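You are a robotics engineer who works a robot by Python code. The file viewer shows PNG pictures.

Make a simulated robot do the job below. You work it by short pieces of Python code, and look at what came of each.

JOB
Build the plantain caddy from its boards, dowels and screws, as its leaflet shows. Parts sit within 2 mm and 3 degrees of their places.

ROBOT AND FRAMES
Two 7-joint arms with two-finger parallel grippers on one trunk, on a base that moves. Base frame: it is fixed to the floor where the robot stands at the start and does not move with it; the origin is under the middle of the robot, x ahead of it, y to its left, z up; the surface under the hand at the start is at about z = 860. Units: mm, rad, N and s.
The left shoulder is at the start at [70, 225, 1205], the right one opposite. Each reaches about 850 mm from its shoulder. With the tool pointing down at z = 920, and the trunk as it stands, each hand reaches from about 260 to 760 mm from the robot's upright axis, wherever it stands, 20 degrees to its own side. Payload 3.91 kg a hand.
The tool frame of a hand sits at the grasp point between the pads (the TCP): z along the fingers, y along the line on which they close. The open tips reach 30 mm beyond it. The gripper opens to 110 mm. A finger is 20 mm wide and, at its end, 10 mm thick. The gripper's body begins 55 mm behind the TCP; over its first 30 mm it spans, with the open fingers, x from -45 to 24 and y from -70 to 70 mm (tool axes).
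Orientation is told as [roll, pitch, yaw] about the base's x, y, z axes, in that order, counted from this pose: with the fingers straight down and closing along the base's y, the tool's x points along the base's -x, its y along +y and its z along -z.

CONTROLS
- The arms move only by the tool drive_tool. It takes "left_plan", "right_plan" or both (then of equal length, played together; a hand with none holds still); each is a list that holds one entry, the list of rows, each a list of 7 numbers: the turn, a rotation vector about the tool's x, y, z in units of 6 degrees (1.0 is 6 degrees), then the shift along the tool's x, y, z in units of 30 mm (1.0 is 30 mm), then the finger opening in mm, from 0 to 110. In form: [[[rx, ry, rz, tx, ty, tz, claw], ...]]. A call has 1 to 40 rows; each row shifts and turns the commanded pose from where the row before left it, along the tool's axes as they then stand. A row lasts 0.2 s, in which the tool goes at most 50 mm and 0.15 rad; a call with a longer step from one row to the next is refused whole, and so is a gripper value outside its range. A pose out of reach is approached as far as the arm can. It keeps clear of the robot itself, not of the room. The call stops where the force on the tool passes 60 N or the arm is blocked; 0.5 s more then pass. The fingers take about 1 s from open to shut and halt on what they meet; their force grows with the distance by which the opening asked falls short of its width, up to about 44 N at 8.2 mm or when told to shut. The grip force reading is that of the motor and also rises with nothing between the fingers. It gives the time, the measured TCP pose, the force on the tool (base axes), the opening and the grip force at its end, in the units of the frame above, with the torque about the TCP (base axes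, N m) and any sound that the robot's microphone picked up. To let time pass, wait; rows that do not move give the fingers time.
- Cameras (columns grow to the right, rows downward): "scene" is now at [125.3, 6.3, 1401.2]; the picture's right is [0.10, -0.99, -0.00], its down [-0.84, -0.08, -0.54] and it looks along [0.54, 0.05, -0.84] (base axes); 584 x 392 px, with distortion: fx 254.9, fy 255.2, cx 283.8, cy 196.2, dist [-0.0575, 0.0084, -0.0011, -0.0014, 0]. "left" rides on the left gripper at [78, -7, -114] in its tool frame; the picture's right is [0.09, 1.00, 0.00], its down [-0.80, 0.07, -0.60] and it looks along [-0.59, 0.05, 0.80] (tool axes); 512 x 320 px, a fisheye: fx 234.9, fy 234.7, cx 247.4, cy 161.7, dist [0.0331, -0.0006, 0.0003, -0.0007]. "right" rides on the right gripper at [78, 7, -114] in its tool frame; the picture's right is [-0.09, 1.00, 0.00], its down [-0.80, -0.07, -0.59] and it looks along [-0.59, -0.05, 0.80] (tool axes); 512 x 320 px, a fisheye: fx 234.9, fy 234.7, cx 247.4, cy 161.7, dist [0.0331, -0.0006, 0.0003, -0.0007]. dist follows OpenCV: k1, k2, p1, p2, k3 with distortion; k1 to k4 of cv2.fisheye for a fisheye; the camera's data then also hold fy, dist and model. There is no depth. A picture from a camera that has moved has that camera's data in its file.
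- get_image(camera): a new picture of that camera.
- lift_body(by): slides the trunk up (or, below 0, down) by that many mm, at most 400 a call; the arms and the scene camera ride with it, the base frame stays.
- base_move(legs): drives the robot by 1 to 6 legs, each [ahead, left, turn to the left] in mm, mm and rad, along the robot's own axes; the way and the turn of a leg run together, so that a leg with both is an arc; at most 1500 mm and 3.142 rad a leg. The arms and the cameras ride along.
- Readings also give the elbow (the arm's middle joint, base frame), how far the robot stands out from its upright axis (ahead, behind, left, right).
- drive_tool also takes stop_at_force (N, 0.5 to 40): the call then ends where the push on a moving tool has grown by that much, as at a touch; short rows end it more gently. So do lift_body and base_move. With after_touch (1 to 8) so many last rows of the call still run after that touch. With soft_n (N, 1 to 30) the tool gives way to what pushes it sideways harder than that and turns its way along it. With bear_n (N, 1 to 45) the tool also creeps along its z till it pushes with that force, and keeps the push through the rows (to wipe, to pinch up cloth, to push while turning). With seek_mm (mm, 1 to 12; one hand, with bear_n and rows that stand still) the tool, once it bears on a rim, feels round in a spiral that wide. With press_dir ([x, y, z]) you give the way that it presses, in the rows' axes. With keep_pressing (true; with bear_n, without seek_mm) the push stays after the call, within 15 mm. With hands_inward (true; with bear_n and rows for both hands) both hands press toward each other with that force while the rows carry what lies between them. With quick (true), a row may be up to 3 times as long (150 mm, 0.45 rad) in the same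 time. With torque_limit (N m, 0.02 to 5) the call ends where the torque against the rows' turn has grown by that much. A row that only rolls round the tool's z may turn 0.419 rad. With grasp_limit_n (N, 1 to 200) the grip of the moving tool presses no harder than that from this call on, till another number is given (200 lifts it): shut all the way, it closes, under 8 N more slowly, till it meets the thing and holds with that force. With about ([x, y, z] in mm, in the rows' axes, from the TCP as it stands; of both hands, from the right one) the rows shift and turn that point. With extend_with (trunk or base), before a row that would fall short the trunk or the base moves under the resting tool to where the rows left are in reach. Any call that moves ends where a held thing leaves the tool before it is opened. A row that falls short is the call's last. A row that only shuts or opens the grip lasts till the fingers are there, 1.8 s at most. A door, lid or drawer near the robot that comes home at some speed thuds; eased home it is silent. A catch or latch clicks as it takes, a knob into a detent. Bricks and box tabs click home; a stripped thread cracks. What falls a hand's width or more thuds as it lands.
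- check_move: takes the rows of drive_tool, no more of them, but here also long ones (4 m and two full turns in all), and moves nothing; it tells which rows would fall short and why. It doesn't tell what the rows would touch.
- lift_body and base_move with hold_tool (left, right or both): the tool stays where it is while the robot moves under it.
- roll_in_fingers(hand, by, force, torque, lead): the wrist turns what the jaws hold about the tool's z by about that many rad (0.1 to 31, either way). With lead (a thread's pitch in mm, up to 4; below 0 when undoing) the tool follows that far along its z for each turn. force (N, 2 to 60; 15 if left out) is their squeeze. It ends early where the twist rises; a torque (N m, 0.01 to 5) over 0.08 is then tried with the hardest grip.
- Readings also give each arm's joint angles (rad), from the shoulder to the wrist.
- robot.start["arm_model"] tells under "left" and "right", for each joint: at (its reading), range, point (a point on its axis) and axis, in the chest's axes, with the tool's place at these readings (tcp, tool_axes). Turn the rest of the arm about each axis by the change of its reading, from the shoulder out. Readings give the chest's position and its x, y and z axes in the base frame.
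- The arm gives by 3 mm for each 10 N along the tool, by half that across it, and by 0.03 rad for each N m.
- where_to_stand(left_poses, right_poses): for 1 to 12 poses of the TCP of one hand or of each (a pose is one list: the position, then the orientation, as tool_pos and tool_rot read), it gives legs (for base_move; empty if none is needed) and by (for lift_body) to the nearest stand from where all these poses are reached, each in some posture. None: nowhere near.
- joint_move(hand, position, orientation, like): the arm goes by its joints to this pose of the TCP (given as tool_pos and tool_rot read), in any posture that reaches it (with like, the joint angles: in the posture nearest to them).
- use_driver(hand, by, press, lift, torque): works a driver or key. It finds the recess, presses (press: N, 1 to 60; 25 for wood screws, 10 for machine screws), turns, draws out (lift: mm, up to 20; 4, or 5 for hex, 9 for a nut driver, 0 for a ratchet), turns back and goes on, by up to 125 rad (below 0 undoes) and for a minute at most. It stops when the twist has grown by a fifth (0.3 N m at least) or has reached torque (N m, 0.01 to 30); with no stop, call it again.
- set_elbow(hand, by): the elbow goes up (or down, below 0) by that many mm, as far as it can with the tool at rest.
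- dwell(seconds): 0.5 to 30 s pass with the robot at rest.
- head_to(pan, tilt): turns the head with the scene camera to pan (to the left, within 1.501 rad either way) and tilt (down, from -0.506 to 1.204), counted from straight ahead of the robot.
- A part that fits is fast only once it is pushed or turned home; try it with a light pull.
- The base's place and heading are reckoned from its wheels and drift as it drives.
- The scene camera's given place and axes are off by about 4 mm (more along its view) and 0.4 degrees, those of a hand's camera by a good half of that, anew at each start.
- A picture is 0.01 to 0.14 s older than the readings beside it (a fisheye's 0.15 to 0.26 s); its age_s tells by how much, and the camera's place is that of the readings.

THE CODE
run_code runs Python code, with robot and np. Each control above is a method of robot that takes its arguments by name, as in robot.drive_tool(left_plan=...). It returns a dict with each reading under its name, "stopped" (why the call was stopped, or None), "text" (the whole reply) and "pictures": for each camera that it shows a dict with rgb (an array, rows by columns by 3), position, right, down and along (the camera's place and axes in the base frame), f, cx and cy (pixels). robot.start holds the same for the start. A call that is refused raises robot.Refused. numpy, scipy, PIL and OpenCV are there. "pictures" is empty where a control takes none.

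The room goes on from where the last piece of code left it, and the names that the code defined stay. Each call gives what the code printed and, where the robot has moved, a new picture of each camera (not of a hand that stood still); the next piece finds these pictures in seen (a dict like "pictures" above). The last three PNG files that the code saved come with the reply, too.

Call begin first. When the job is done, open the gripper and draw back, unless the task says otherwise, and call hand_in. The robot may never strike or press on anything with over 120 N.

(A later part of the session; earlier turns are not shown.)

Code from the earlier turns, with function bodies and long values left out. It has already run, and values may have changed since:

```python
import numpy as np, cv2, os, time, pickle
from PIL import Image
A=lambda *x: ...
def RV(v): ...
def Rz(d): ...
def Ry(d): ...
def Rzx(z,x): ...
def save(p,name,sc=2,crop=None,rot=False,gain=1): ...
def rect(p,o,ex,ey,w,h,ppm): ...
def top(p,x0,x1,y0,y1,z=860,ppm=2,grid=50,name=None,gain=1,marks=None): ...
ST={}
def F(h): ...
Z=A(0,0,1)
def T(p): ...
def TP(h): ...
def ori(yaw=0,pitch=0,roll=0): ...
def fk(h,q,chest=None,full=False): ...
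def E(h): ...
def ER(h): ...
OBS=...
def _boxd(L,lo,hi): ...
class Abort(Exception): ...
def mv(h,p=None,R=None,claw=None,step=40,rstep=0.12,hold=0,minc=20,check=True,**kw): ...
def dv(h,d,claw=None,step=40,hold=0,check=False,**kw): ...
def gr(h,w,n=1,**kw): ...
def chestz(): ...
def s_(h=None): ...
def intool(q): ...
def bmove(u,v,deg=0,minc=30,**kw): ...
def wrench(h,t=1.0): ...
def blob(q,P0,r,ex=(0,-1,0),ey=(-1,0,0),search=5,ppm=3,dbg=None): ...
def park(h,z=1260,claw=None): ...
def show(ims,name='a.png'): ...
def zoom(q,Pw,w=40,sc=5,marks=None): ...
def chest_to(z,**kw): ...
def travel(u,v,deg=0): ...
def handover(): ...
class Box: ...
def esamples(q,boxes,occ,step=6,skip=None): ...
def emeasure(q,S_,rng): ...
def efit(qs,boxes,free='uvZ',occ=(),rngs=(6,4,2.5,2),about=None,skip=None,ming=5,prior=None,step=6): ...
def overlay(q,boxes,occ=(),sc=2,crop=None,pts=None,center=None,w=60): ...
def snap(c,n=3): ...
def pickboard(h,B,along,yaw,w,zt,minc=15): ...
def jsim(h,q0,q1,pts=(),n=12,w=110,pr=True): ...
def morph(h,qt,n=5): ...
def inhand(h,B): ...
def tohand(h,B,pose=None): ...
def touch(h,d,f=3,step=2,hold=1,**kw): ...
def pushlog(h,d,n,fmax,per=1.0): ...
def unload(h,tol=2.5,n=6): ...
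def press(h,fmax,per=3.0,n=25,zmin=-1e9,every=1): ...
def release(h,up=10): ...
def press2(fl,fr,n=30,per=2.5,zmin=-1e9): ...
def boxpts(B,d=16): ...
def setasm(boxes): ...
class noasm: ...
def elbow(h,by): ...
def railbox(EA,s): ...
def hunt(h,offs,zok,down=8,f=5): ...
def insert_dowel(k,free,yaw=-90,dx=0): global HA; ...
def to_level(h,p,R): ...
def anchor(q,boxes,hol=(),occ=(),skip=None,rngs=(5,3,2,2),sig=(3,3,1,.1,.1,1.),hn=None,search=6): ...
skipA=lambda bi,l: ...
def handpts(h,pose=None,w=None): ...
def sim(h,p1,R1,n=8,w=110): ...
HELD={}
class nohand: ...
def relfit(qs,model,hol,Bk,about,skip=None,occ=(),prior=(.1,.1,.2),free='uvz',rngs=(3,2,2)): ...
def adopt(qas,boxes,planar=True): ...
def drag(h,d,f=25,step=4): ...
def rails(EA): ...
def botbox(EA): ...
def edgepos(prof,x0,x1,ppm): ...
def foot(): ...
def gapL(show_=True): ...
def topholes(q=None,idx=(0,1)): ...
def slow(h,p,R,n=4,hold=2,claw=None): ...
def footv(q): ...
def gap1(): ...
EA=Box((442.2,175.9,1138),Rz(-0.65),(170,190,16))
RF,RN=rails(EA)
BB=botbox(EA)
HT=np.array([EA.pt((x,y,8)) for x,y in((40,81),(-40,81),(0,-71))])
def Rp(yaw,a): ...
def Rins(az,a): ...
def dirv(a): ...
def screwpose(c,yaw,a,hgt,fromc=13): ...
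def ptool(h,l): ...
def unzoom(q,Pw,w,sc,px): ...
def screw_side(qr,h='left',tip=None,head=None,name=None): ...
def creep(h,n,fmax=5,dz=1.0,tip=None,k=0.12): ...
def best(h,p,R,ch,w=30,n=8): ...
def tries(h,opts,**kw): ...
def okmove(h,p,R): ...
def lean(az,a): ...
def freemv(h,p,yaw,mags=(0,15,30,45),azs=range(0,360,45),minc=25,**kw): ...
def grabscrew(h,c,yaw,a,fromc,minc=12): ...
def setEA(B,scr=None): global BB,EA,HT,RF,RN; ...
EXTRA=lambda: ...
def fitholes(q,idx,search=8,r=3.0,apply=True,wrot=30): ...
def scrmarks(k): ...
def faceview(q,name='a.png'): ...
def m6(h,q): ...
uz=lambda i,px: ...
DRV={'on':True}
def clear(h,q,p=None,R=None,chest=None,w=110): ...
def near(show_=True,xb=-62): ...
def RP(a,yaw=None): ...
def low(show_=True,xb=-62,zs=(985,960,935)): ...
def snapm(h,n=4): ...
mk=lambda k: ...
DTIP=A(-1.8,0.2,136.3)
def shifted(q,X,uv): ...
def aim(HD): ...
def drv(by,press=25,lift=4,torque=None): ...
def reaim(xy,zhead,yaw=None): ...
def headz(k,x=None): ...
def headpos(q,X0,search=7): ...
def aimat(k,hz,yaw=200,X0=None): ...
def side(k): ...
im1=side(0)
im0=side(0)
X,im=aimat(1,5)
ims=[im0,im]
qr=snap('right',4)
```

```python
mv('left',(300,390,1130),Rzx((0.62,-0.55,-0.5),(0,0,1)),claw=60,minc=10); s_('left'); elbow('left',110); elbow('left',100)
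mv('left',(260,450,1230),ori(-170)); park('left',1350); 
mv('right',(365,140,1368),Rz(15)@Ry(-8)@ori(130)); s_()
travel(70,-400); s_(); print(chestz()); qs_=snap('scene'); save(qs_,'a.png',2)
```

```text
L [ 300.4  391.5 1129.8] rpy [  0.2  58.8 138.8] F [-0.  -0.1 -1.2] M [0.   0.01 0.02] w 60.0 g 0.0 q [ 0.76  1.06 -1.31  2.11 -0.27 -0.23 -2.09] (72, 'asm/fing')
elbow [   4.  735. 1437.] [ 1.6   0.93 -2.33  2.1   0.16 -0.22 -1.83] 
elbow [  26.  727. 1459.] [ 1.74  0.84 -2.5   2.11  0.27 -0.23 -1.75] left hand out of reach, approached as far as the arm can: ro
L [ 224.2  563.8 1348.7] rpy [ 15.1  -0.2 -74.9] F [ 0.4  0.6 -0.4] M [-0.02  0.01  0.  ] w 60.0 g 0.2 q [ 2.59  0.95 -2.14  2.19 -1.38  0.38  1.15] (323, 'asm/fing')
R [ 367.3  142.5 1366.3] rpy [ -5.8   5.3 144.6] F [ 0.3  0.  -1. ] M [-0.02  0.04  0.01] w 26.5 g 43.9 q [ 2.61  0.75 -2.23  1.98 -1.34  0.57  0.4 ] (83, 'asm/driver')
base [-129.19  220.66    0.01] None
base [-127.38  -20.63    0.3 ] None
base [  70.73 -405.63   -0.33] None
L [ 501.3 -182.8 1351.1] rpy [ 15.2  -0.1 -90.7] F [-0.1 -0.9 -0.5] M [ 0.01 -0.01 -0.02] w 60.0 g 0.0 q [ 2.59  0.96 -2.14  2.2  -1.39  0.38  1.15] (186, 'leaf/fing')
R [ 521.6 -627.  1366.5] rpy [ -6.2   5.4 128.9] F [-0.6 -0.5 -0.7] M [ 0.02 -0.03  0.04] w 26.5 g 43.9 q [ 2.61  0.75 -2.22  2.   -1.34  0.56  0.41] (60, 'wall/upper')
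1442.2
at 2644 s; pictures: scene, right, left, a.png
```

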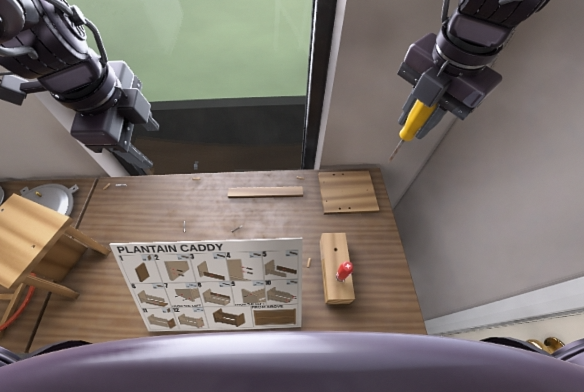

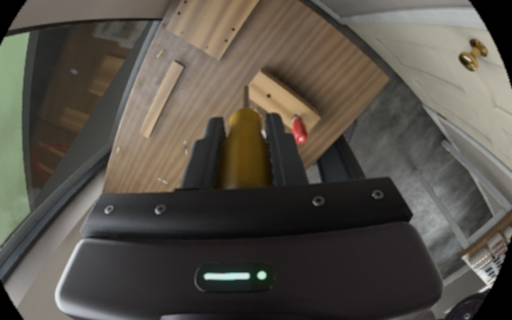

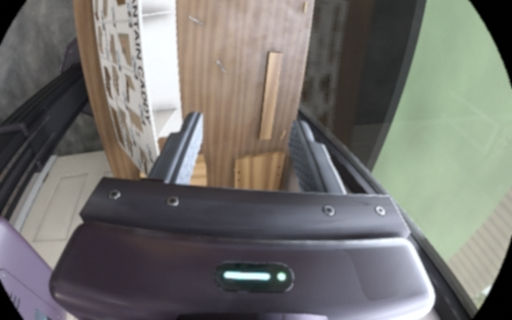

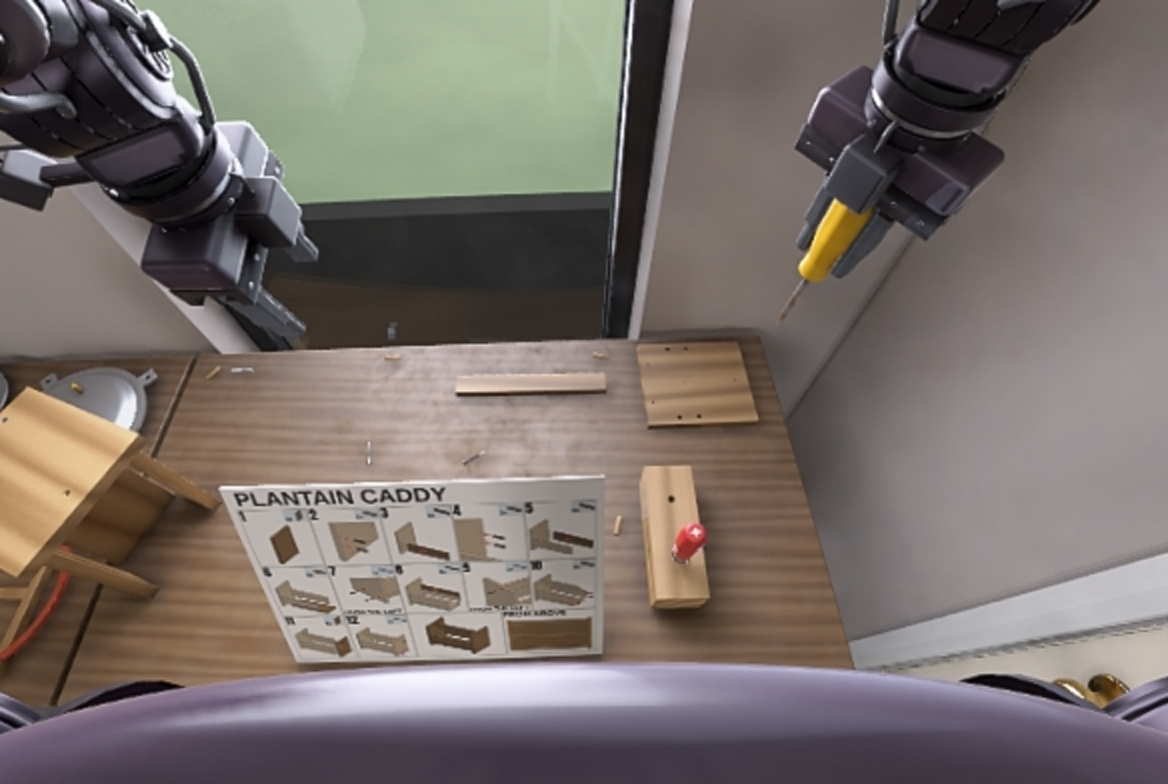

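```python
mv('left',(620,-260,1250),lean(150,10)@ori(-90),claw=70); chest_to(1310); s_()
mv('left',(690,-290,1040),ori(-90),hold=3); s_('left'); q=snap('left',4)
top(q,600,810,-540,-170,z=876,ppm=2.5,name='a.png')
```

```text
L [ 618.2 -258.6 1117.7] rpy [  8.8  -5.2 -90.4] F [ 0.4 -0.9  0.2] M [0.05 0.02 0.  ] w 70.2 g 0.1 q [ 2.16  0.56 -2.18  1.7  -1.08  0.36  1.13] (133, 'wall/fing')
R [ 521.6 -625.5 1236.2] rpy [ -6.2   5.6 128.9] F [-0.5 -1.1 -0.8] M [ 0.01  0.03 -0.01] w 26.5 g 44.3 q [ 2.61  0.76 -2.22  2.   -1.34  0.56  0.41] (60, 'wall/upper')
L [ 692.6 -289.5 1039.3] rpy [  0.    0.5 -90. ] F [-0.2  0.5  0. ] M [0.03 0.   0.  ] w 70.2 g 0.1 q [ 1.86  0.14 -2.26  1.03 -1.14  0.56  0.92] (59, 'wall/body')
at 2650 s; pictures: scene, right, left, a.png
```

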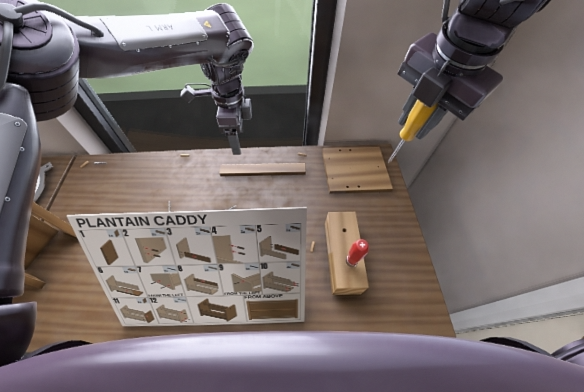

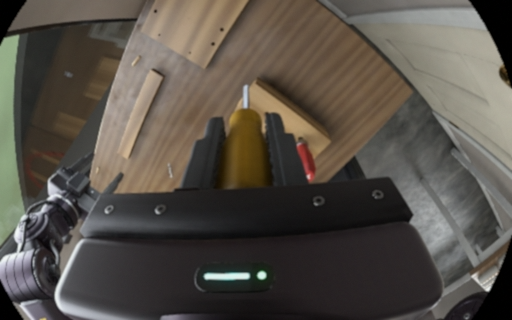

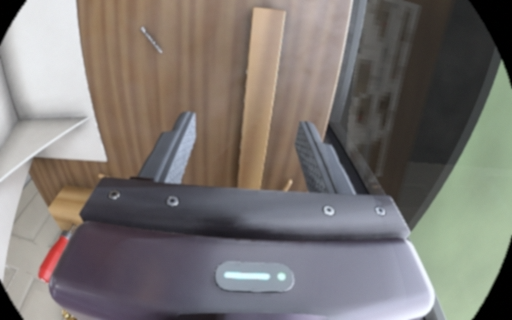

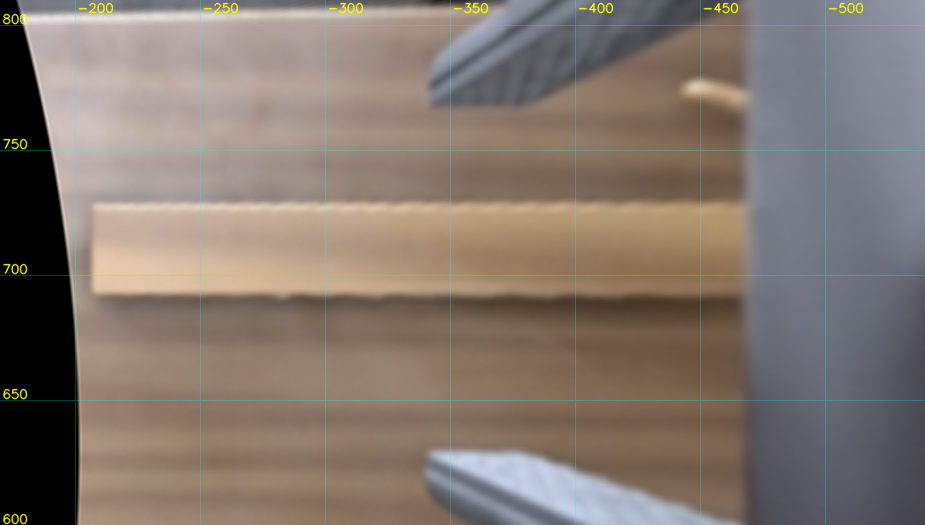

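```python
HB=Box((710.2,-342,868),Rz(90),(270,37,16))
mv('left',(708,-333,960),ori(-90),claw=60,hold=3); q=snap('left',4)
HB,=efit([q],[HB],rngs=(6,4,2)); print(HB); im0=overlay(q,[HB],sc=3,crop=(150,0,350,190))
yaw=np.degrees(np.arctan2(HB.R[1,0],HB.R[0,0]))-180; R=ori(yaw); p=HB.pt((7,0,0))
mv('left',(p[0],p[1],897),R,step=12,hold=3); s=touch('left',(0,0,-13),2.5,1); zt=TP('left')[2]; print(bool(s),TP('left'))
dv('left',(0,0,3),hold=2); gr('left',0); s_('left'); dv('left',(0,0,30),step=8,hold=3); print(wrench('left',1))
q=snap('left',4); show([im0,zoom(intool(q),(0,0,17),80,3)])
```

```text
fit shift [-0.25 43.55  0.  ] turn deg [ 0.    0.   -0.02] n 59 med px 0.08
Box([ 709.9 -298.4  868. ], rot [ 0.    0.   89.98])
True [ 710.21 -291.65  890.9 ]
L [ 710.4 -290.9  894.7] rpy [ -0.1   0.1 -90.1] F [-0.5  0.4 -0.2] M [-0.04 -0.02  0.05] w 35.4 g 43.8 q [ 1.45 -0.04 -2.3   0.52 -1.04  0.54  0.77] (41, 'wall/body')
(array([-0.1 , -0.39, -1.5 ]), array([ 0.07, -0.01, -0.05]))
at 2661 s; pictures: scene, left, a.png
```

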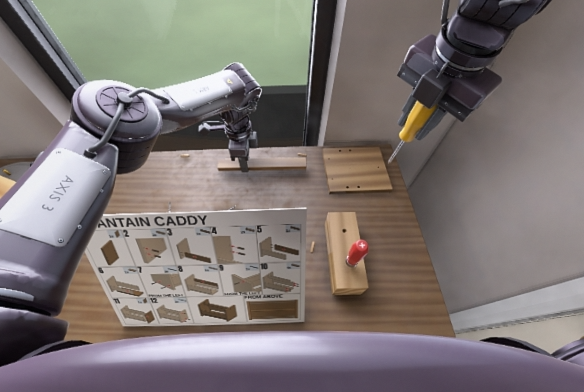

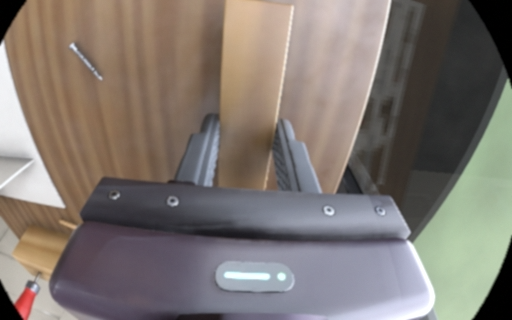

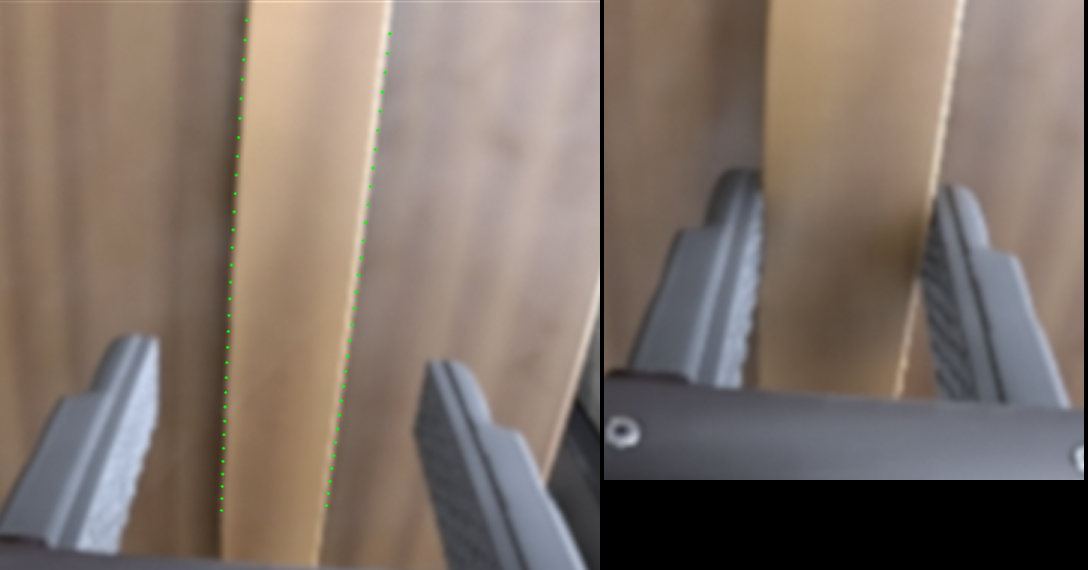

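```python
HTl=Box((84-135,0,25.3),np.eye(3),(270,36,16))
qt=intool(q); qt['occ']=[]; im=rect(qt,(110,-30,17.3),(0,1,0),(-1,0,0),60,60,8); print('end at x',[round(110-edgepos(im[:,c-20:c+20].mean(1),15,35,8)[0],1) for c in(150,240,330)])
Image.fromarray(im).save('a.png')
HELD['left']=HTl
mv('left',(690,-280,1040),None); mv('left',(620,-240,1200),lean(150,10)@ori(-90)); chest_to(1440)
mv('left',(500,-175,1350),Ry(-15)@ori(-90)); s_()
travel(-96,115); bmove(-96,115,15); s_()
```

```text
end at x [np.float64(82.5), np.float64(83.5), np.float64(84.9)]
L [ 498.5 -175.2 1351.4] rpy [ 15.   -0.2 -89.8] F [-0.2  1.1 -0.6] M [ 0.06 -0.01  0.01] w 35.4 g 44.0 q [ 2.62  0.96 -2.17  2.2  -1.39  0.39  1.15] (203, 'leaf/fing')
R [ 521.9 -625.4 1363.9] rpy [ -6.2   5.6 128.9] F [ 0.2 -0.4 -0.6] M [-0.04  0.06 -0.01] w 26.5 g 44.1 q [ 2.61  0.75 -2.22  2.   -1.34  0.56  0.41] (62, 'wall/upper')
base [-98.45 -12.34   0.18] None
base [-94.63 116.67   0.07] None
base [-96.29 114.32  14.45] None
L [ 254.4  452.4 1349.4] rpy [ 15.   -0.2 -74.4] F [ 0.6  0.4 -1.6] M [0.05 0.01 0.03] w 35.4 g 44.2 q [ 2.62  0.96 -2.17  2.2  -1.39  0.39  1.15] (242, 'asm/fing')
R [ 395.9   24.3 1363.8] rpy [ -6.2   5.6 144.1] F [ 0.1  0.3 -0.5] M [-0.03  0.02 -0.01] w 26.5 g 44.0 q [ 2.61  0.76 -2.22  2.   -1.34  0.56  0.41] (109, 'leaf/driver')
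at 2676 s; pictures: scene, right, left, a.png
```

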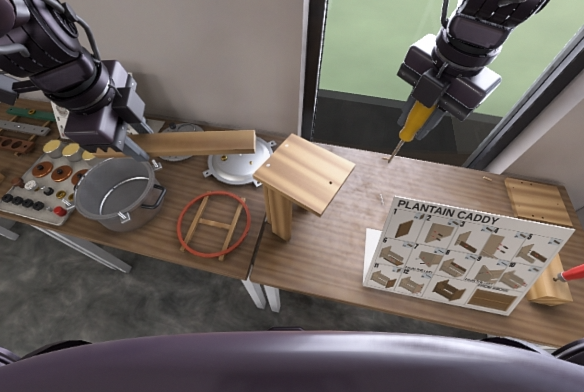

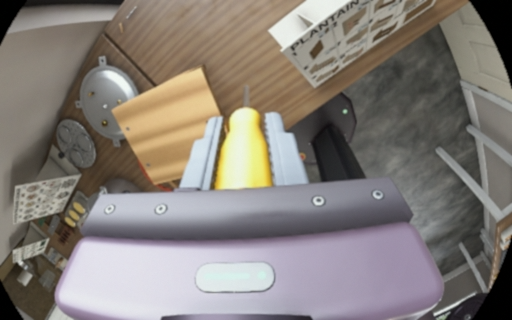

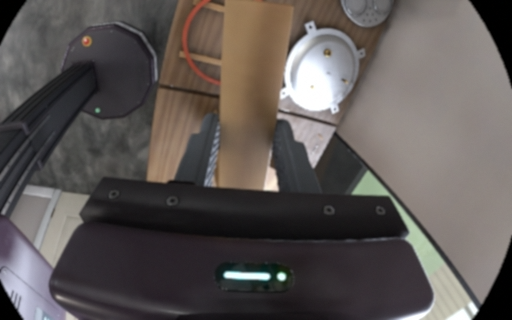

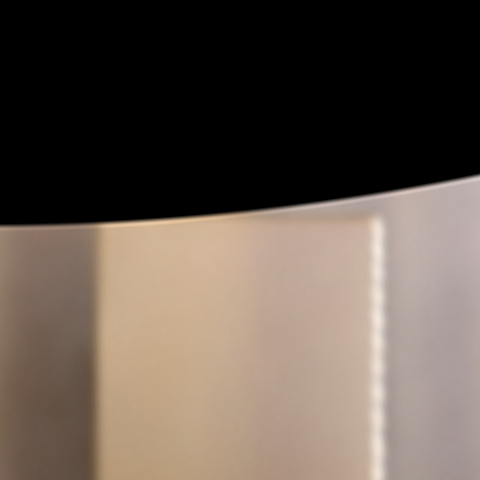

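```python
def drvocc(q): q['occ']=q['occ']+[Box(q['tool'][0],q['tool'][1],(32,32,110)),Box(q['tool'][0]+q['tool'][1]@A(0,0,95),q['tool'][1],(8,8,90))]; return q
HTl=Box((82.7-135,0,25.3),np.eye(3),(270,36,16)); HELD['left']=HTl
_clear1=globals().get('_clear1',clear)
def clear(h,q,p=None,R=None,chest=None,w=110):
    b=_clear1(h,q,p,R,chest,w); B=HELD.get(h)
    if B is not None and not(h=='right' and DRV['on']):
        if p is None: p,R=fk(h,q,chest)
        Bw=Box(p+R@B.c,R@B.R,B.h*2)
        for k,Pn in OBS.items():
            d=round(float(_boxd((Pn-Bw.c)@Bw.R,-Bw.h,Bw.h).min()))
            if d<b[0]: b=(d,k+'/held')
    return b
mv('right',(430,150,1350),ori(110),hold=3); qa=drvocc(snap('right',4))
B,=efit([qa],[EA],rngs=(14,9,5,3,2)); setEA(B); print(EA); fitholes(qa,(2,),apply=False)
Image.fromarray(overlay(qa,[EA],sc=2.5,pts=HT,crop=(60,0,452,190))).save('a.png')
mv('right',(440,-140,1375),Rz(15)@Ry(-8)@ori(130)); s_('right')
```

```text
fit shift [-1.09 -0.39  0.  ] turn deg [ 0.    0.   -0.56] n 83 med px 0.11
Box([ 419.6  203.2 1138. ], rot [  0.     0.   -20.57])
holes {2: [1.4, -0.5]}
Traceback (most recent call last):
  File "code220", line 16, in <module>
    mv('right',(440,-140,1375),Rz(15)@Ry(-8)@ori(130)); s_('right')
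    ~~^^^^^^^^^^^^^^^^^^^^^^^^^^^^^^^^^^^^^^^^^^^^^^^^
Abort: reach: right hand would fall short: row 8 (row 8: joint 3, 5 at its end (1 is at the shoulder); short by 21.0 mm and 0.035 rad; another posture of the arm reaches the last pose; with extend_with the robot looks for a place from which the rows are in reach)
at 2678 s; pictures: scene, right, a.png
```

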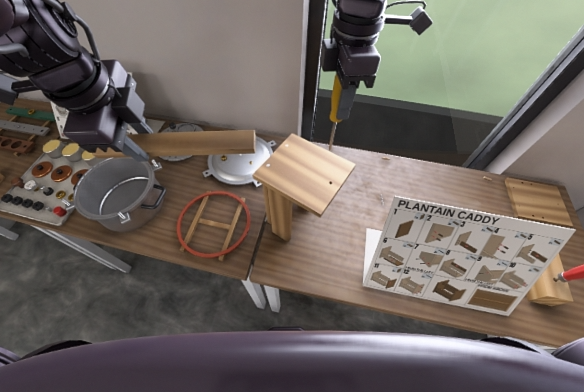

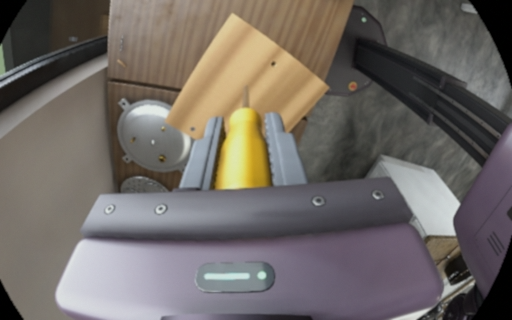

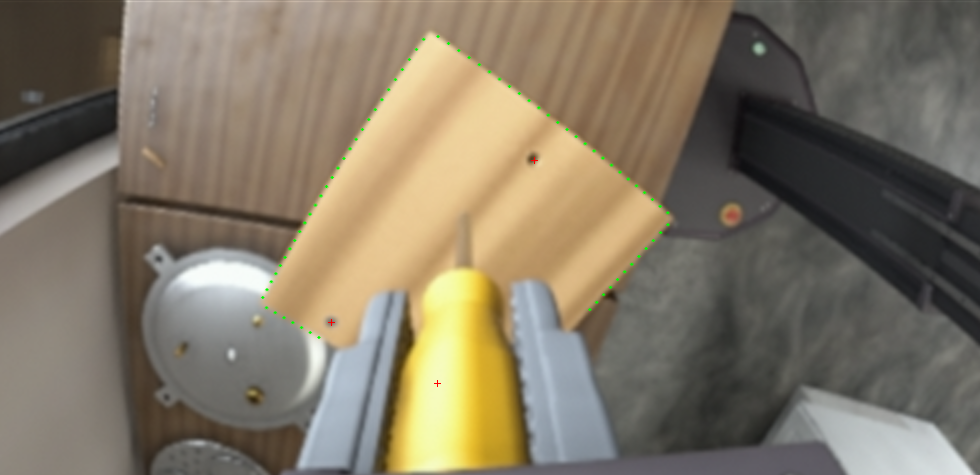

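```python
tries('right',[((420,-90,1365),Rz(15)@Ry(-12)@ori(130)),((400,-60,1365),Rz(15)@Ry(-12)@ori(130))]); s_('right')
mv('left',(370,400,1320),ori(-160)); s_('left')
mv('left',(380,300,1350),Rzx((0.62,-0.55,-0.5),(0,0,1))); s_('left'); elbow('left',-110); elbow('left',-110)
RH1=RP(0); pS=EA.pt((-25.3,-127,0)); print(pS)
print(okmove('left',A(pS[0],pS[1],1345),RH1)[1][:200], sim('left',A(pS[0],pS[1],1345),RH1,w=36))
```

```text
R [ 419.2  -91.2 1364.6] rpy [ -9.3   7.5 144.5] F [ 0.8 -0.2 -1. ] M [ 0.01 -0.04  0.03] w 26.5 g 44.4 q [ 2.8   1.05 -2.44  1.99 -1.46  0.43  0.05] (104, 'leaf/driver')
L [ 372.7  396.9 1320.3] rpy [  -0.1   -0.1 -160. ] F [ 0.  -0.7 -1.9] M [ 0.04 -0.04 -0.01] w 35.4 g 44.0 q [ 2.38  0.39 -2.3   1.61 -1.18  0.72 -0.4 ] (154, 'asm/held')
L [ 379.2  299.3 1349.5] rpy [  0.   59.  138.1] F [ 0.  -0.7 -1.2] M [ 0.05 -0.02  0.  ] w 35.4 g 43.8 q [ 2.24  1.03 -2.17  2.18 -0.35  0.07 -1.31] (58, 'asm/held')
elbow [  -2.  638. 1431.] [ 1.51  1.09 -1.3   2.16 -0.74 -0.01 -1.46] 
elbow [  29.  603. 1321.] [ 0.9   0.83 -0.55  2.12 -1.16 -0.17 -1.63] 
[ 351.27   93.21 1138.  ]
every row is in reach (10, 'asm/held')
at 2691 s; pictures: scene, right, left
```

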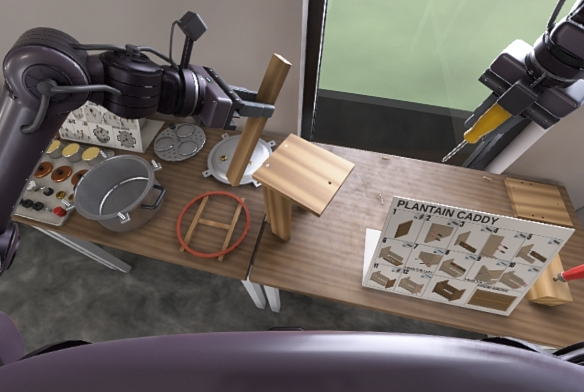

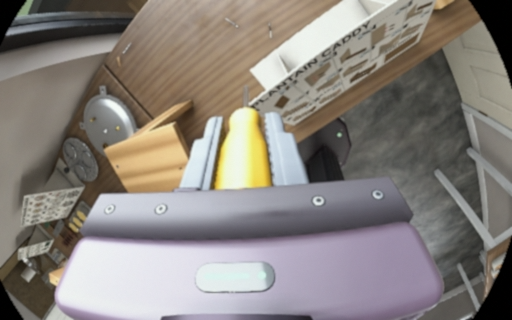

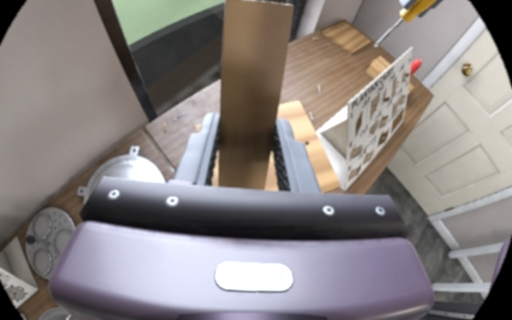

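```python
def Lp(x,y,z):
    p=EA.pt((x,y,0)); return A(p[0],p[1],z)
mv('left',Lp(-45,-60,1378),RH1); mv('left',Lp(-45,-160,1370),RH1); s_('left')
mv('left',Lp(-45,-160,1200),RH1,minc=12); mv('left',Lp(-45,-160,1062),RH1,minc=12,hold=3); s_('left'); print(T(ST['left_elbow']).round())
ql=snap('left',4); Hn=inhand('left',HTl); ql['occ']+= [Hn]
Image.fromarray(overlay(ql,[EA,RF,RN,BB],sc=2.5)).save('a.png')
```

```text
L [ 322.6   71.8 1369.4] rpy [-77.6  89.7  81.9] F [-0.5  0.2 -0.6] M [0.03 0.02 0.01] w 35.4 g 43.8 q [ 1.14  0.12 -1.82  2.19  1.44 -1.04 -3.05] (59, 'asm/held')
L [ 321.1   67.  1061.8] rpy [109.1  89.8 -91.3] F [ 0.2 -1.1 -2. ] M [0.01 0.03 0.  ] w 35.4 g 44.2 q [ 0.61  0.15 -2.04  1.44  1.23 -0.35 -2.5 ] (46, 'asm/body')
[  66.  418. 1188.]
at 2698 s; pictures: scene, left, a.png
```

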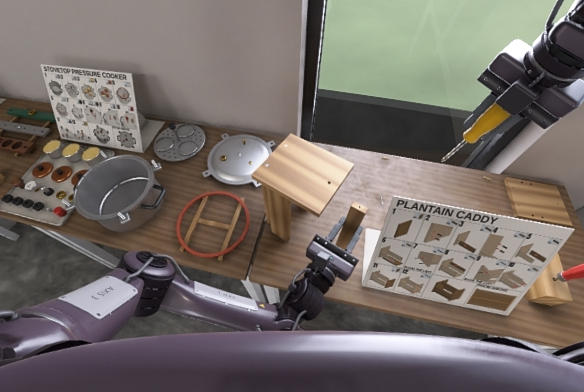

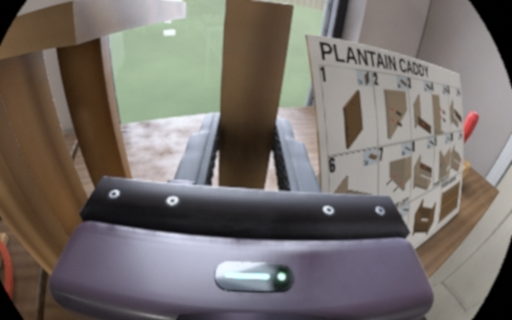

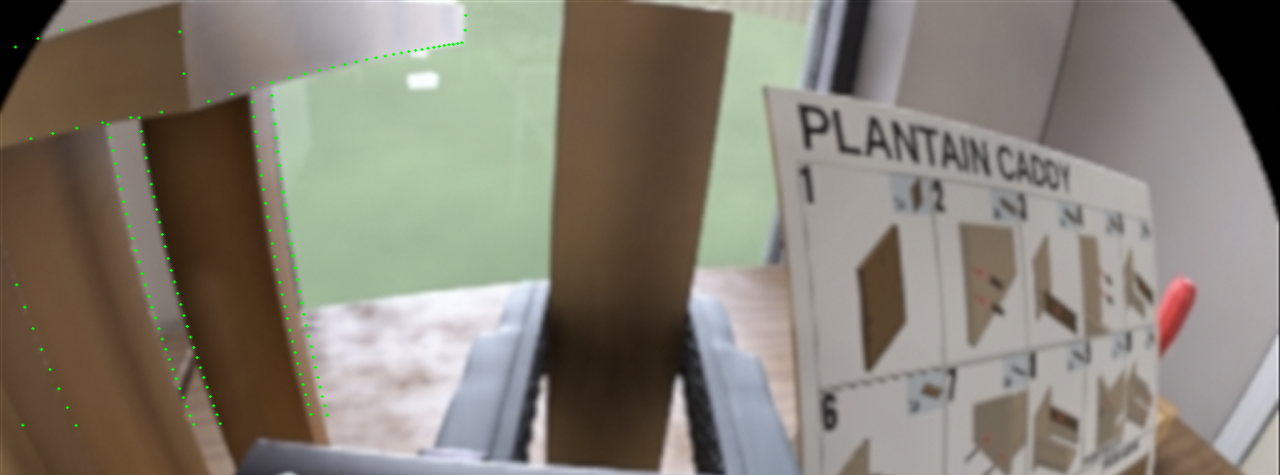

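```python
mv('left',Lp(-45,-160,1053),RH1,step=10,minc=8); mv('left',Lp(-25.3,-127,1053),RH1,step=10,hold=2,minc=8)
s=touch('left',(0,0,-10),2.0,0.7); print(bool(s)); s_('left')
gr('left',42,4); gr('left',0); print(wrench('left',1)); s_('left')
Hc=Lp(0,-100,1146)
mv('right',A(Hc[0],Hc[1],1320)-ori(110)[:,0]*35,ori(110),hold=4,minc=10); s_('right'); qa=drvocc(snap('right',5))
ex,ey=EA.R[:,0],EA.R[:,1]
def lview(q,z,x0=-60,x1=60,y0=-160,y1=-40,ppm=5): return rect(q,Lp(x1,y1,z),-ey,-ex,y1-y0,x1-x0,ppm)
show([lview(qa,1146),lview(qa,1130)])
```

```text
True
L [ 349.9   92.8 1045.7] rpy [  96.7   89.8 -103.8] F [-0.8 -0.1  1. ] M [ 0.02  0.05 -0.02] w 35.4 g 43.8 q [ 0.65  0.18 -2.03  1.37  1.17 -0.32 -2.38] (15, 'asm/held')
(array([0. , 0. , 0.1]), array([-0.01,  0.03, -0.01]))
L [ 350.    92.4 1045.9] rpy [-123.8   89.9   35.7] F [0.  0.  0.1] M [-0.01  0.03 -0.01] w 35.6 g 44.0 q [ 0.65  0.18 -2.03  1.37  1.17 -0.32 -2.39] (16, 'asm/held')
R [ 372.6  141.1 1320. ] rpy [  0.3  -0.1 110.1] F [-0.1 -0.2 -1. ] M [-0.02  0.01  0.  ] w 26.4 g 44.1 q [ 2.33  0.42 -2.05  1.81 -1.28  0.63  1.23] (36, 'asm/driver')
at 2710 s; pictures: scene, right, left, a.png
```

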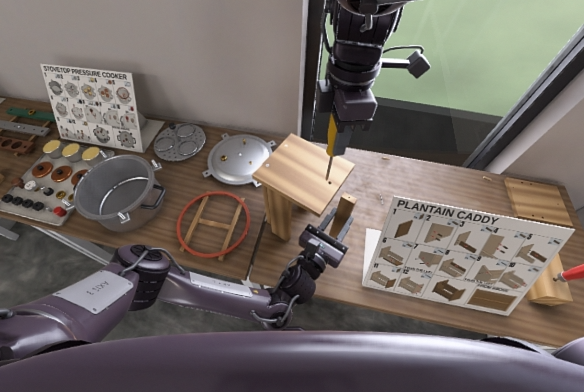

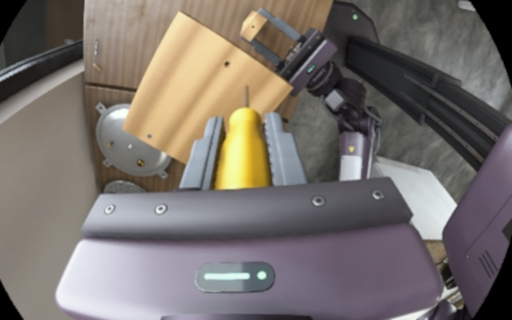

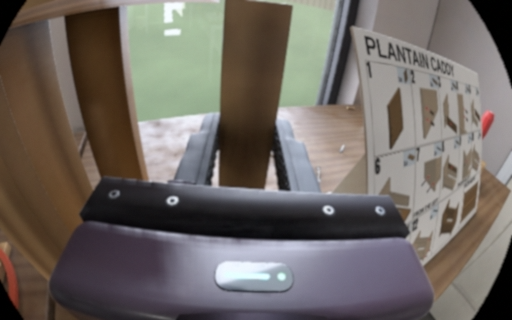

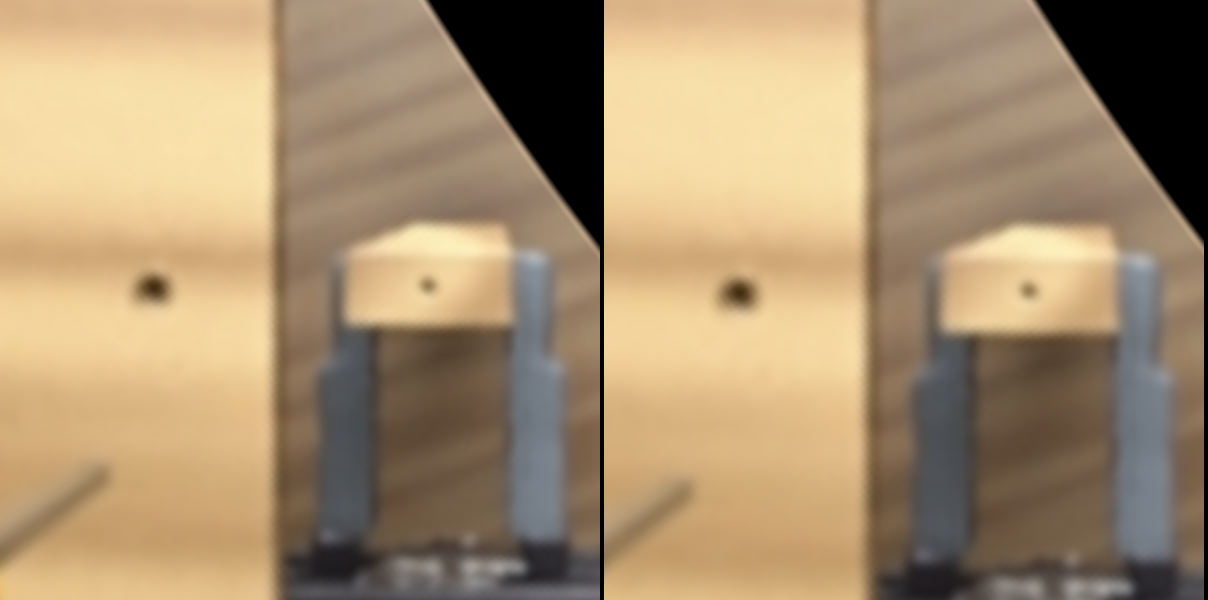

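```python
P0,R0h=E('left'),ER('left'); piv=P0+ex*25.3+ey*18; piv[2]=860
def hpose(yf,th,dz=0,dx=0):
    Q_=RV(-ex*np.radians(th)); return piv+Q_@(P0-piv)+ey*yf+ex*dx+Z*dz,Q_@R0h
def hgo(yf,th,n=5,dz=0,dx=0):
    p,R=hpose(yf,th,dz,dx); slow('left',p,R,n=n,hold=2); print(yf,th,T(F('left'))@EA.R,T(ST['left_moment'])@EA.R)
hgo(-12,0,dz=.8); hgo(-22,6,dz=.8); hgo(-22,6,n=2,dz=0); hgo(-11,6,n=6)
ql=snap('left',3); im0=zoom(ql,Lp(-8,-95,1130),40,5)
for th in(4.5,3,1.5,0): hgo(17.2-270*np.sin(np.radians(th)),th,n=3)
ql=snap('left',3); show([im0,zoom(ql,Lp(-8,-95,1130),40,5)])
```

```text
-12 0 [-0.5  -0.05 -0.2 ] [-0.01  0.05 -0.01]
-22 6 [ 0.34  0.64 -1.3 ] [0.02 0.05 0.  ]
-22 6 [-0.54  0.35 -0.6 ] [0.01 0.06 0.  ]
-11 6 [-0.01  0.1  -0.4 ] [-0.    0.01 -0.01]
-3.9839558465181355 4.5 [ 1.01 -0.1  -0.4 ] [-0.    0.04  0.04]
3.0692918144051635 3 [-0.15 -0.52 -0.2 ] [-0.    0.02  0.01]
10.132223956874249 1.5 [-0.41  0.06 -0.2 ] [0.01 0.01 0.01]
17.2 0 [ 0.29 -0.88  0.  ] [ 0.01  0.   -0.02]
at 2720 s; pictures: scene, left, a.png
```

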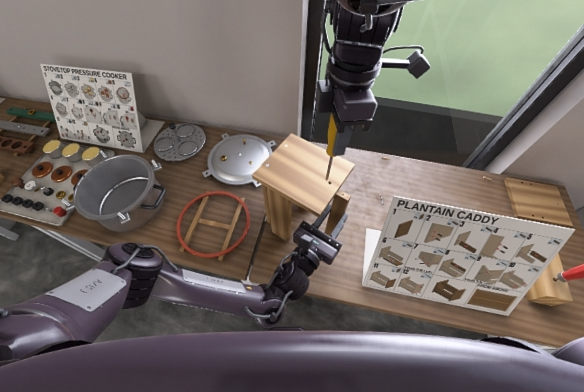

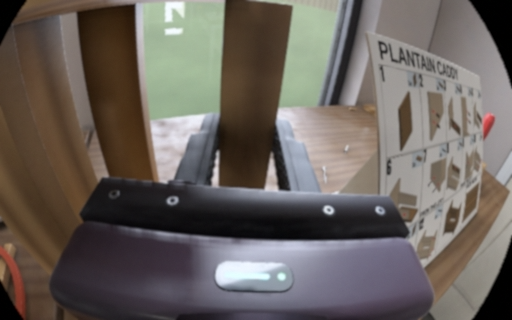

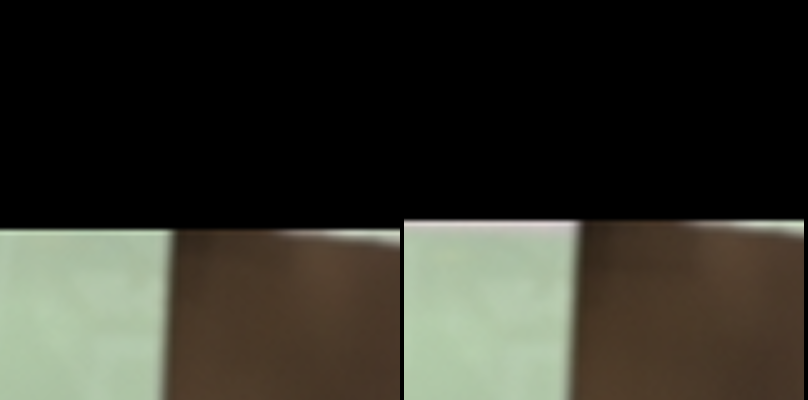

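```python
def hcheck():
    q=drvocc(snap('right',5)); X=blob(q,HT[2],3,search=6)[0]; l=(X-EA.c)@EA.R
    im=lview(q,1130); e=-40-edgepos(lview(q,1146)[100:200].mean(0),48,62,5)[0]
    print('hole',l[:2].round(2),'edge y %.1f'%e); return im
ims=[hcheck()]; hgo(26,0,n=5); hgo(34,0,n=5); ims.append(hcheck()); s_('left'); show(ims)
```

```text
hole [  1.45 -71.59] edge y -95.6
26 0 [-0.84 -1.69  1.2 ] [-0.18  0.02 -0.05]
34 0 [-0.06 -1.41  0.9 ] [-0.04  0.02 -0.03]
hole [  1.54 -71.33] edge y -95.4
L [ 362.3  124.7 1045.7] rpy [-130.7   89.8   28.3] F [-0.6 -1.3  0.9] M [-0.03  0.03 -0.03] w 35.6 g 43.5 q [ 0.69  0.26 -2.02  1.41  1.13 -0.29 -2.34] (0, 'asm/held')
at 2723 s; pictures: scene, left, a.png
```

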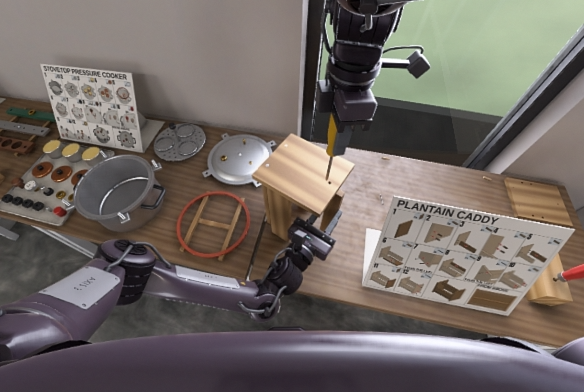

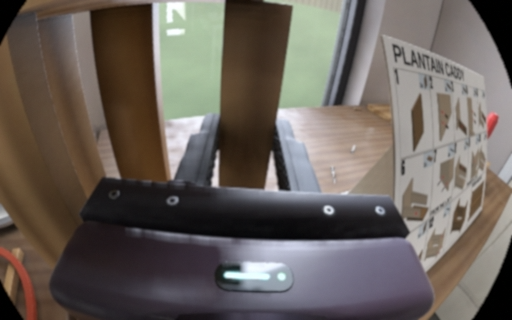

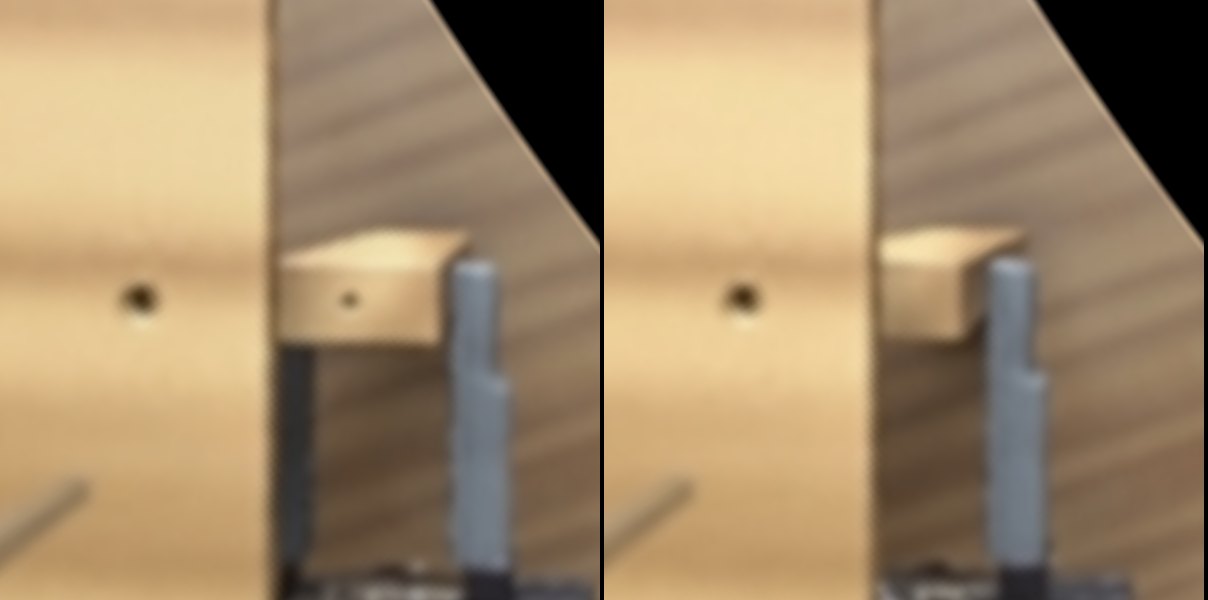

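```python
hgo(47,0,n=6,dz=.25,dx=1.3); im0=hcheck()
hgo(56.3,0,n=6,dz=.25,dx=1.3); hgo(55.6,0,n=1,dz=.25,dx=1.3); s_('left')
mv('right',Lp(-5,-150,1320),ori(70),hold=4,minc=10); q=drvocc(snap('right',5)); X=blob(q,HT[2],3,search=6)[0]; l=(X-EA.c)@EA.R; print('hole',l.round(2),'cam',((q['position']-EA.c)@EA.R).round())
im=rect(q,Lp(-40,-89,1150),ex,-Z,80,110,6); show([im0,np.clip(im*1.3,0,255).astype(np.uint8)])
```

```text
47 0 [-0.57 -1.36  0.7 ] [-0.02  0.03 -0.03]
hole [  1.56 -71.25] edge y -95.3
56.3 0 [-0.91 -2.    2.5 ] [-0.11  0.04 -0.04]
55.6 0 [ 1.37 -1.68  1.9 ] [-0.12  0.02 -0.06]
L [ 371.1  143.7 1047. ] rpy [174.9  89.8 -26.1] F [ 0.7 -2.   1.9] M [-0.11  0.06 -0.06] w 35.6 g 44.1 q [ 0.71  0.3  -2.01  1.42  1.11 -0.27 -2.31] (0, 'asm/held')
hole [  5.5  -74.04   8.  ] cam [ -12. -228.  295.]
at 2730 s; pictures: scene, right, left, a.png
```

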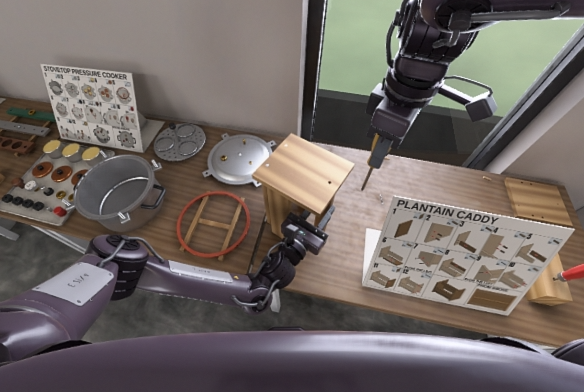

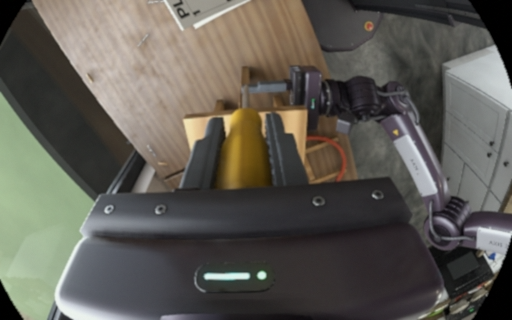

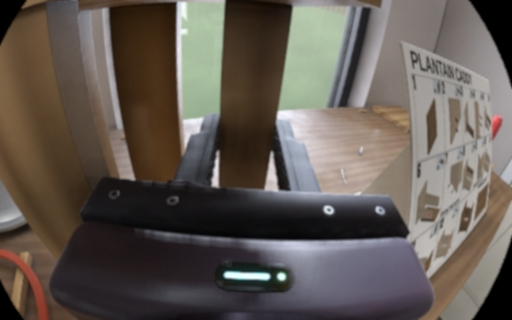

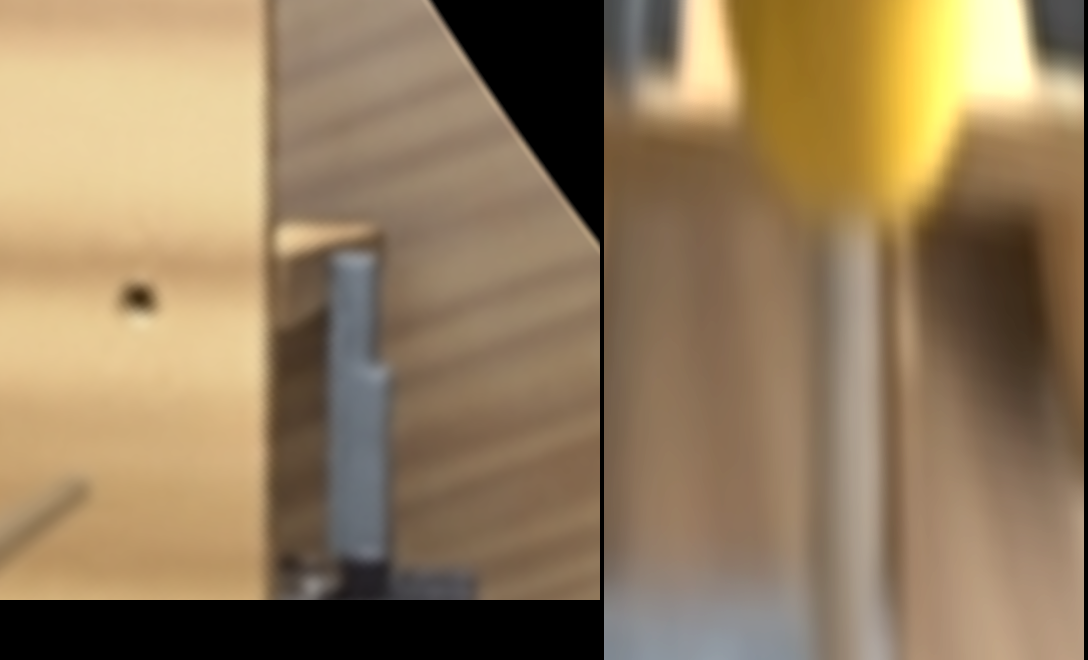

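```python
def hrel(showim=True):
    ql=snap('left',5); ql['occ']+=[inhand('left',HTl)]
    Bs=efit([ql],[EA,RF,RN,BB],rngs=(6,4,2.5,2),ming=3); p,R=ql['tool']; E2=Bs[0]
    for nm,l in(('top',(82.7,0,25.3)),('foot',(-187.3,0,25.3))): print(nm,((p+R@A(l)-E2.c)@E2.R).round(1),end=' ')
    print('turn %.2f'%np.degrees(np.arctan2(R[:,2]@E2.R[:,1],R[:,2]@E2.R[:,0])))
    if showim: Image.fromarray(overlay(ql,Bs,sc=3,crop=(0,0,400,190))).save('b.png')
hrel()
mv('right',Lp(75,-190,1290),ori(95),hold=4,minc=10); q=drvocc(snap('right',5)); X=blob(q,HT[2],3,search=6)[0]; l=(X-EA.c)@EA.R; print('hole',l.round(2),'cam',((q['position']-EA.c)@EA.R).round())
Hn=inhand('left',HTl); Image.fromarray(overlay(q,[EA,Hn],sc=6,center=Lp(0,-89,1090),w=60,pts=[HT[2]])).save('a.png')
```

```text
fit shift [3.01 0.73 0.  ] turn deg [ 0.    0.   -0.18] n 133 med px 0.22
top [ -1.1 -73.8  -9.5] foot [  -0.3  -74.3 -279.5] turn 0.03
hole [ -5.67 -73.52   8.  ] cam [ 102. -263.  265.]
at 2732 s; pictures: scene, right, left, b.png, a.png
```

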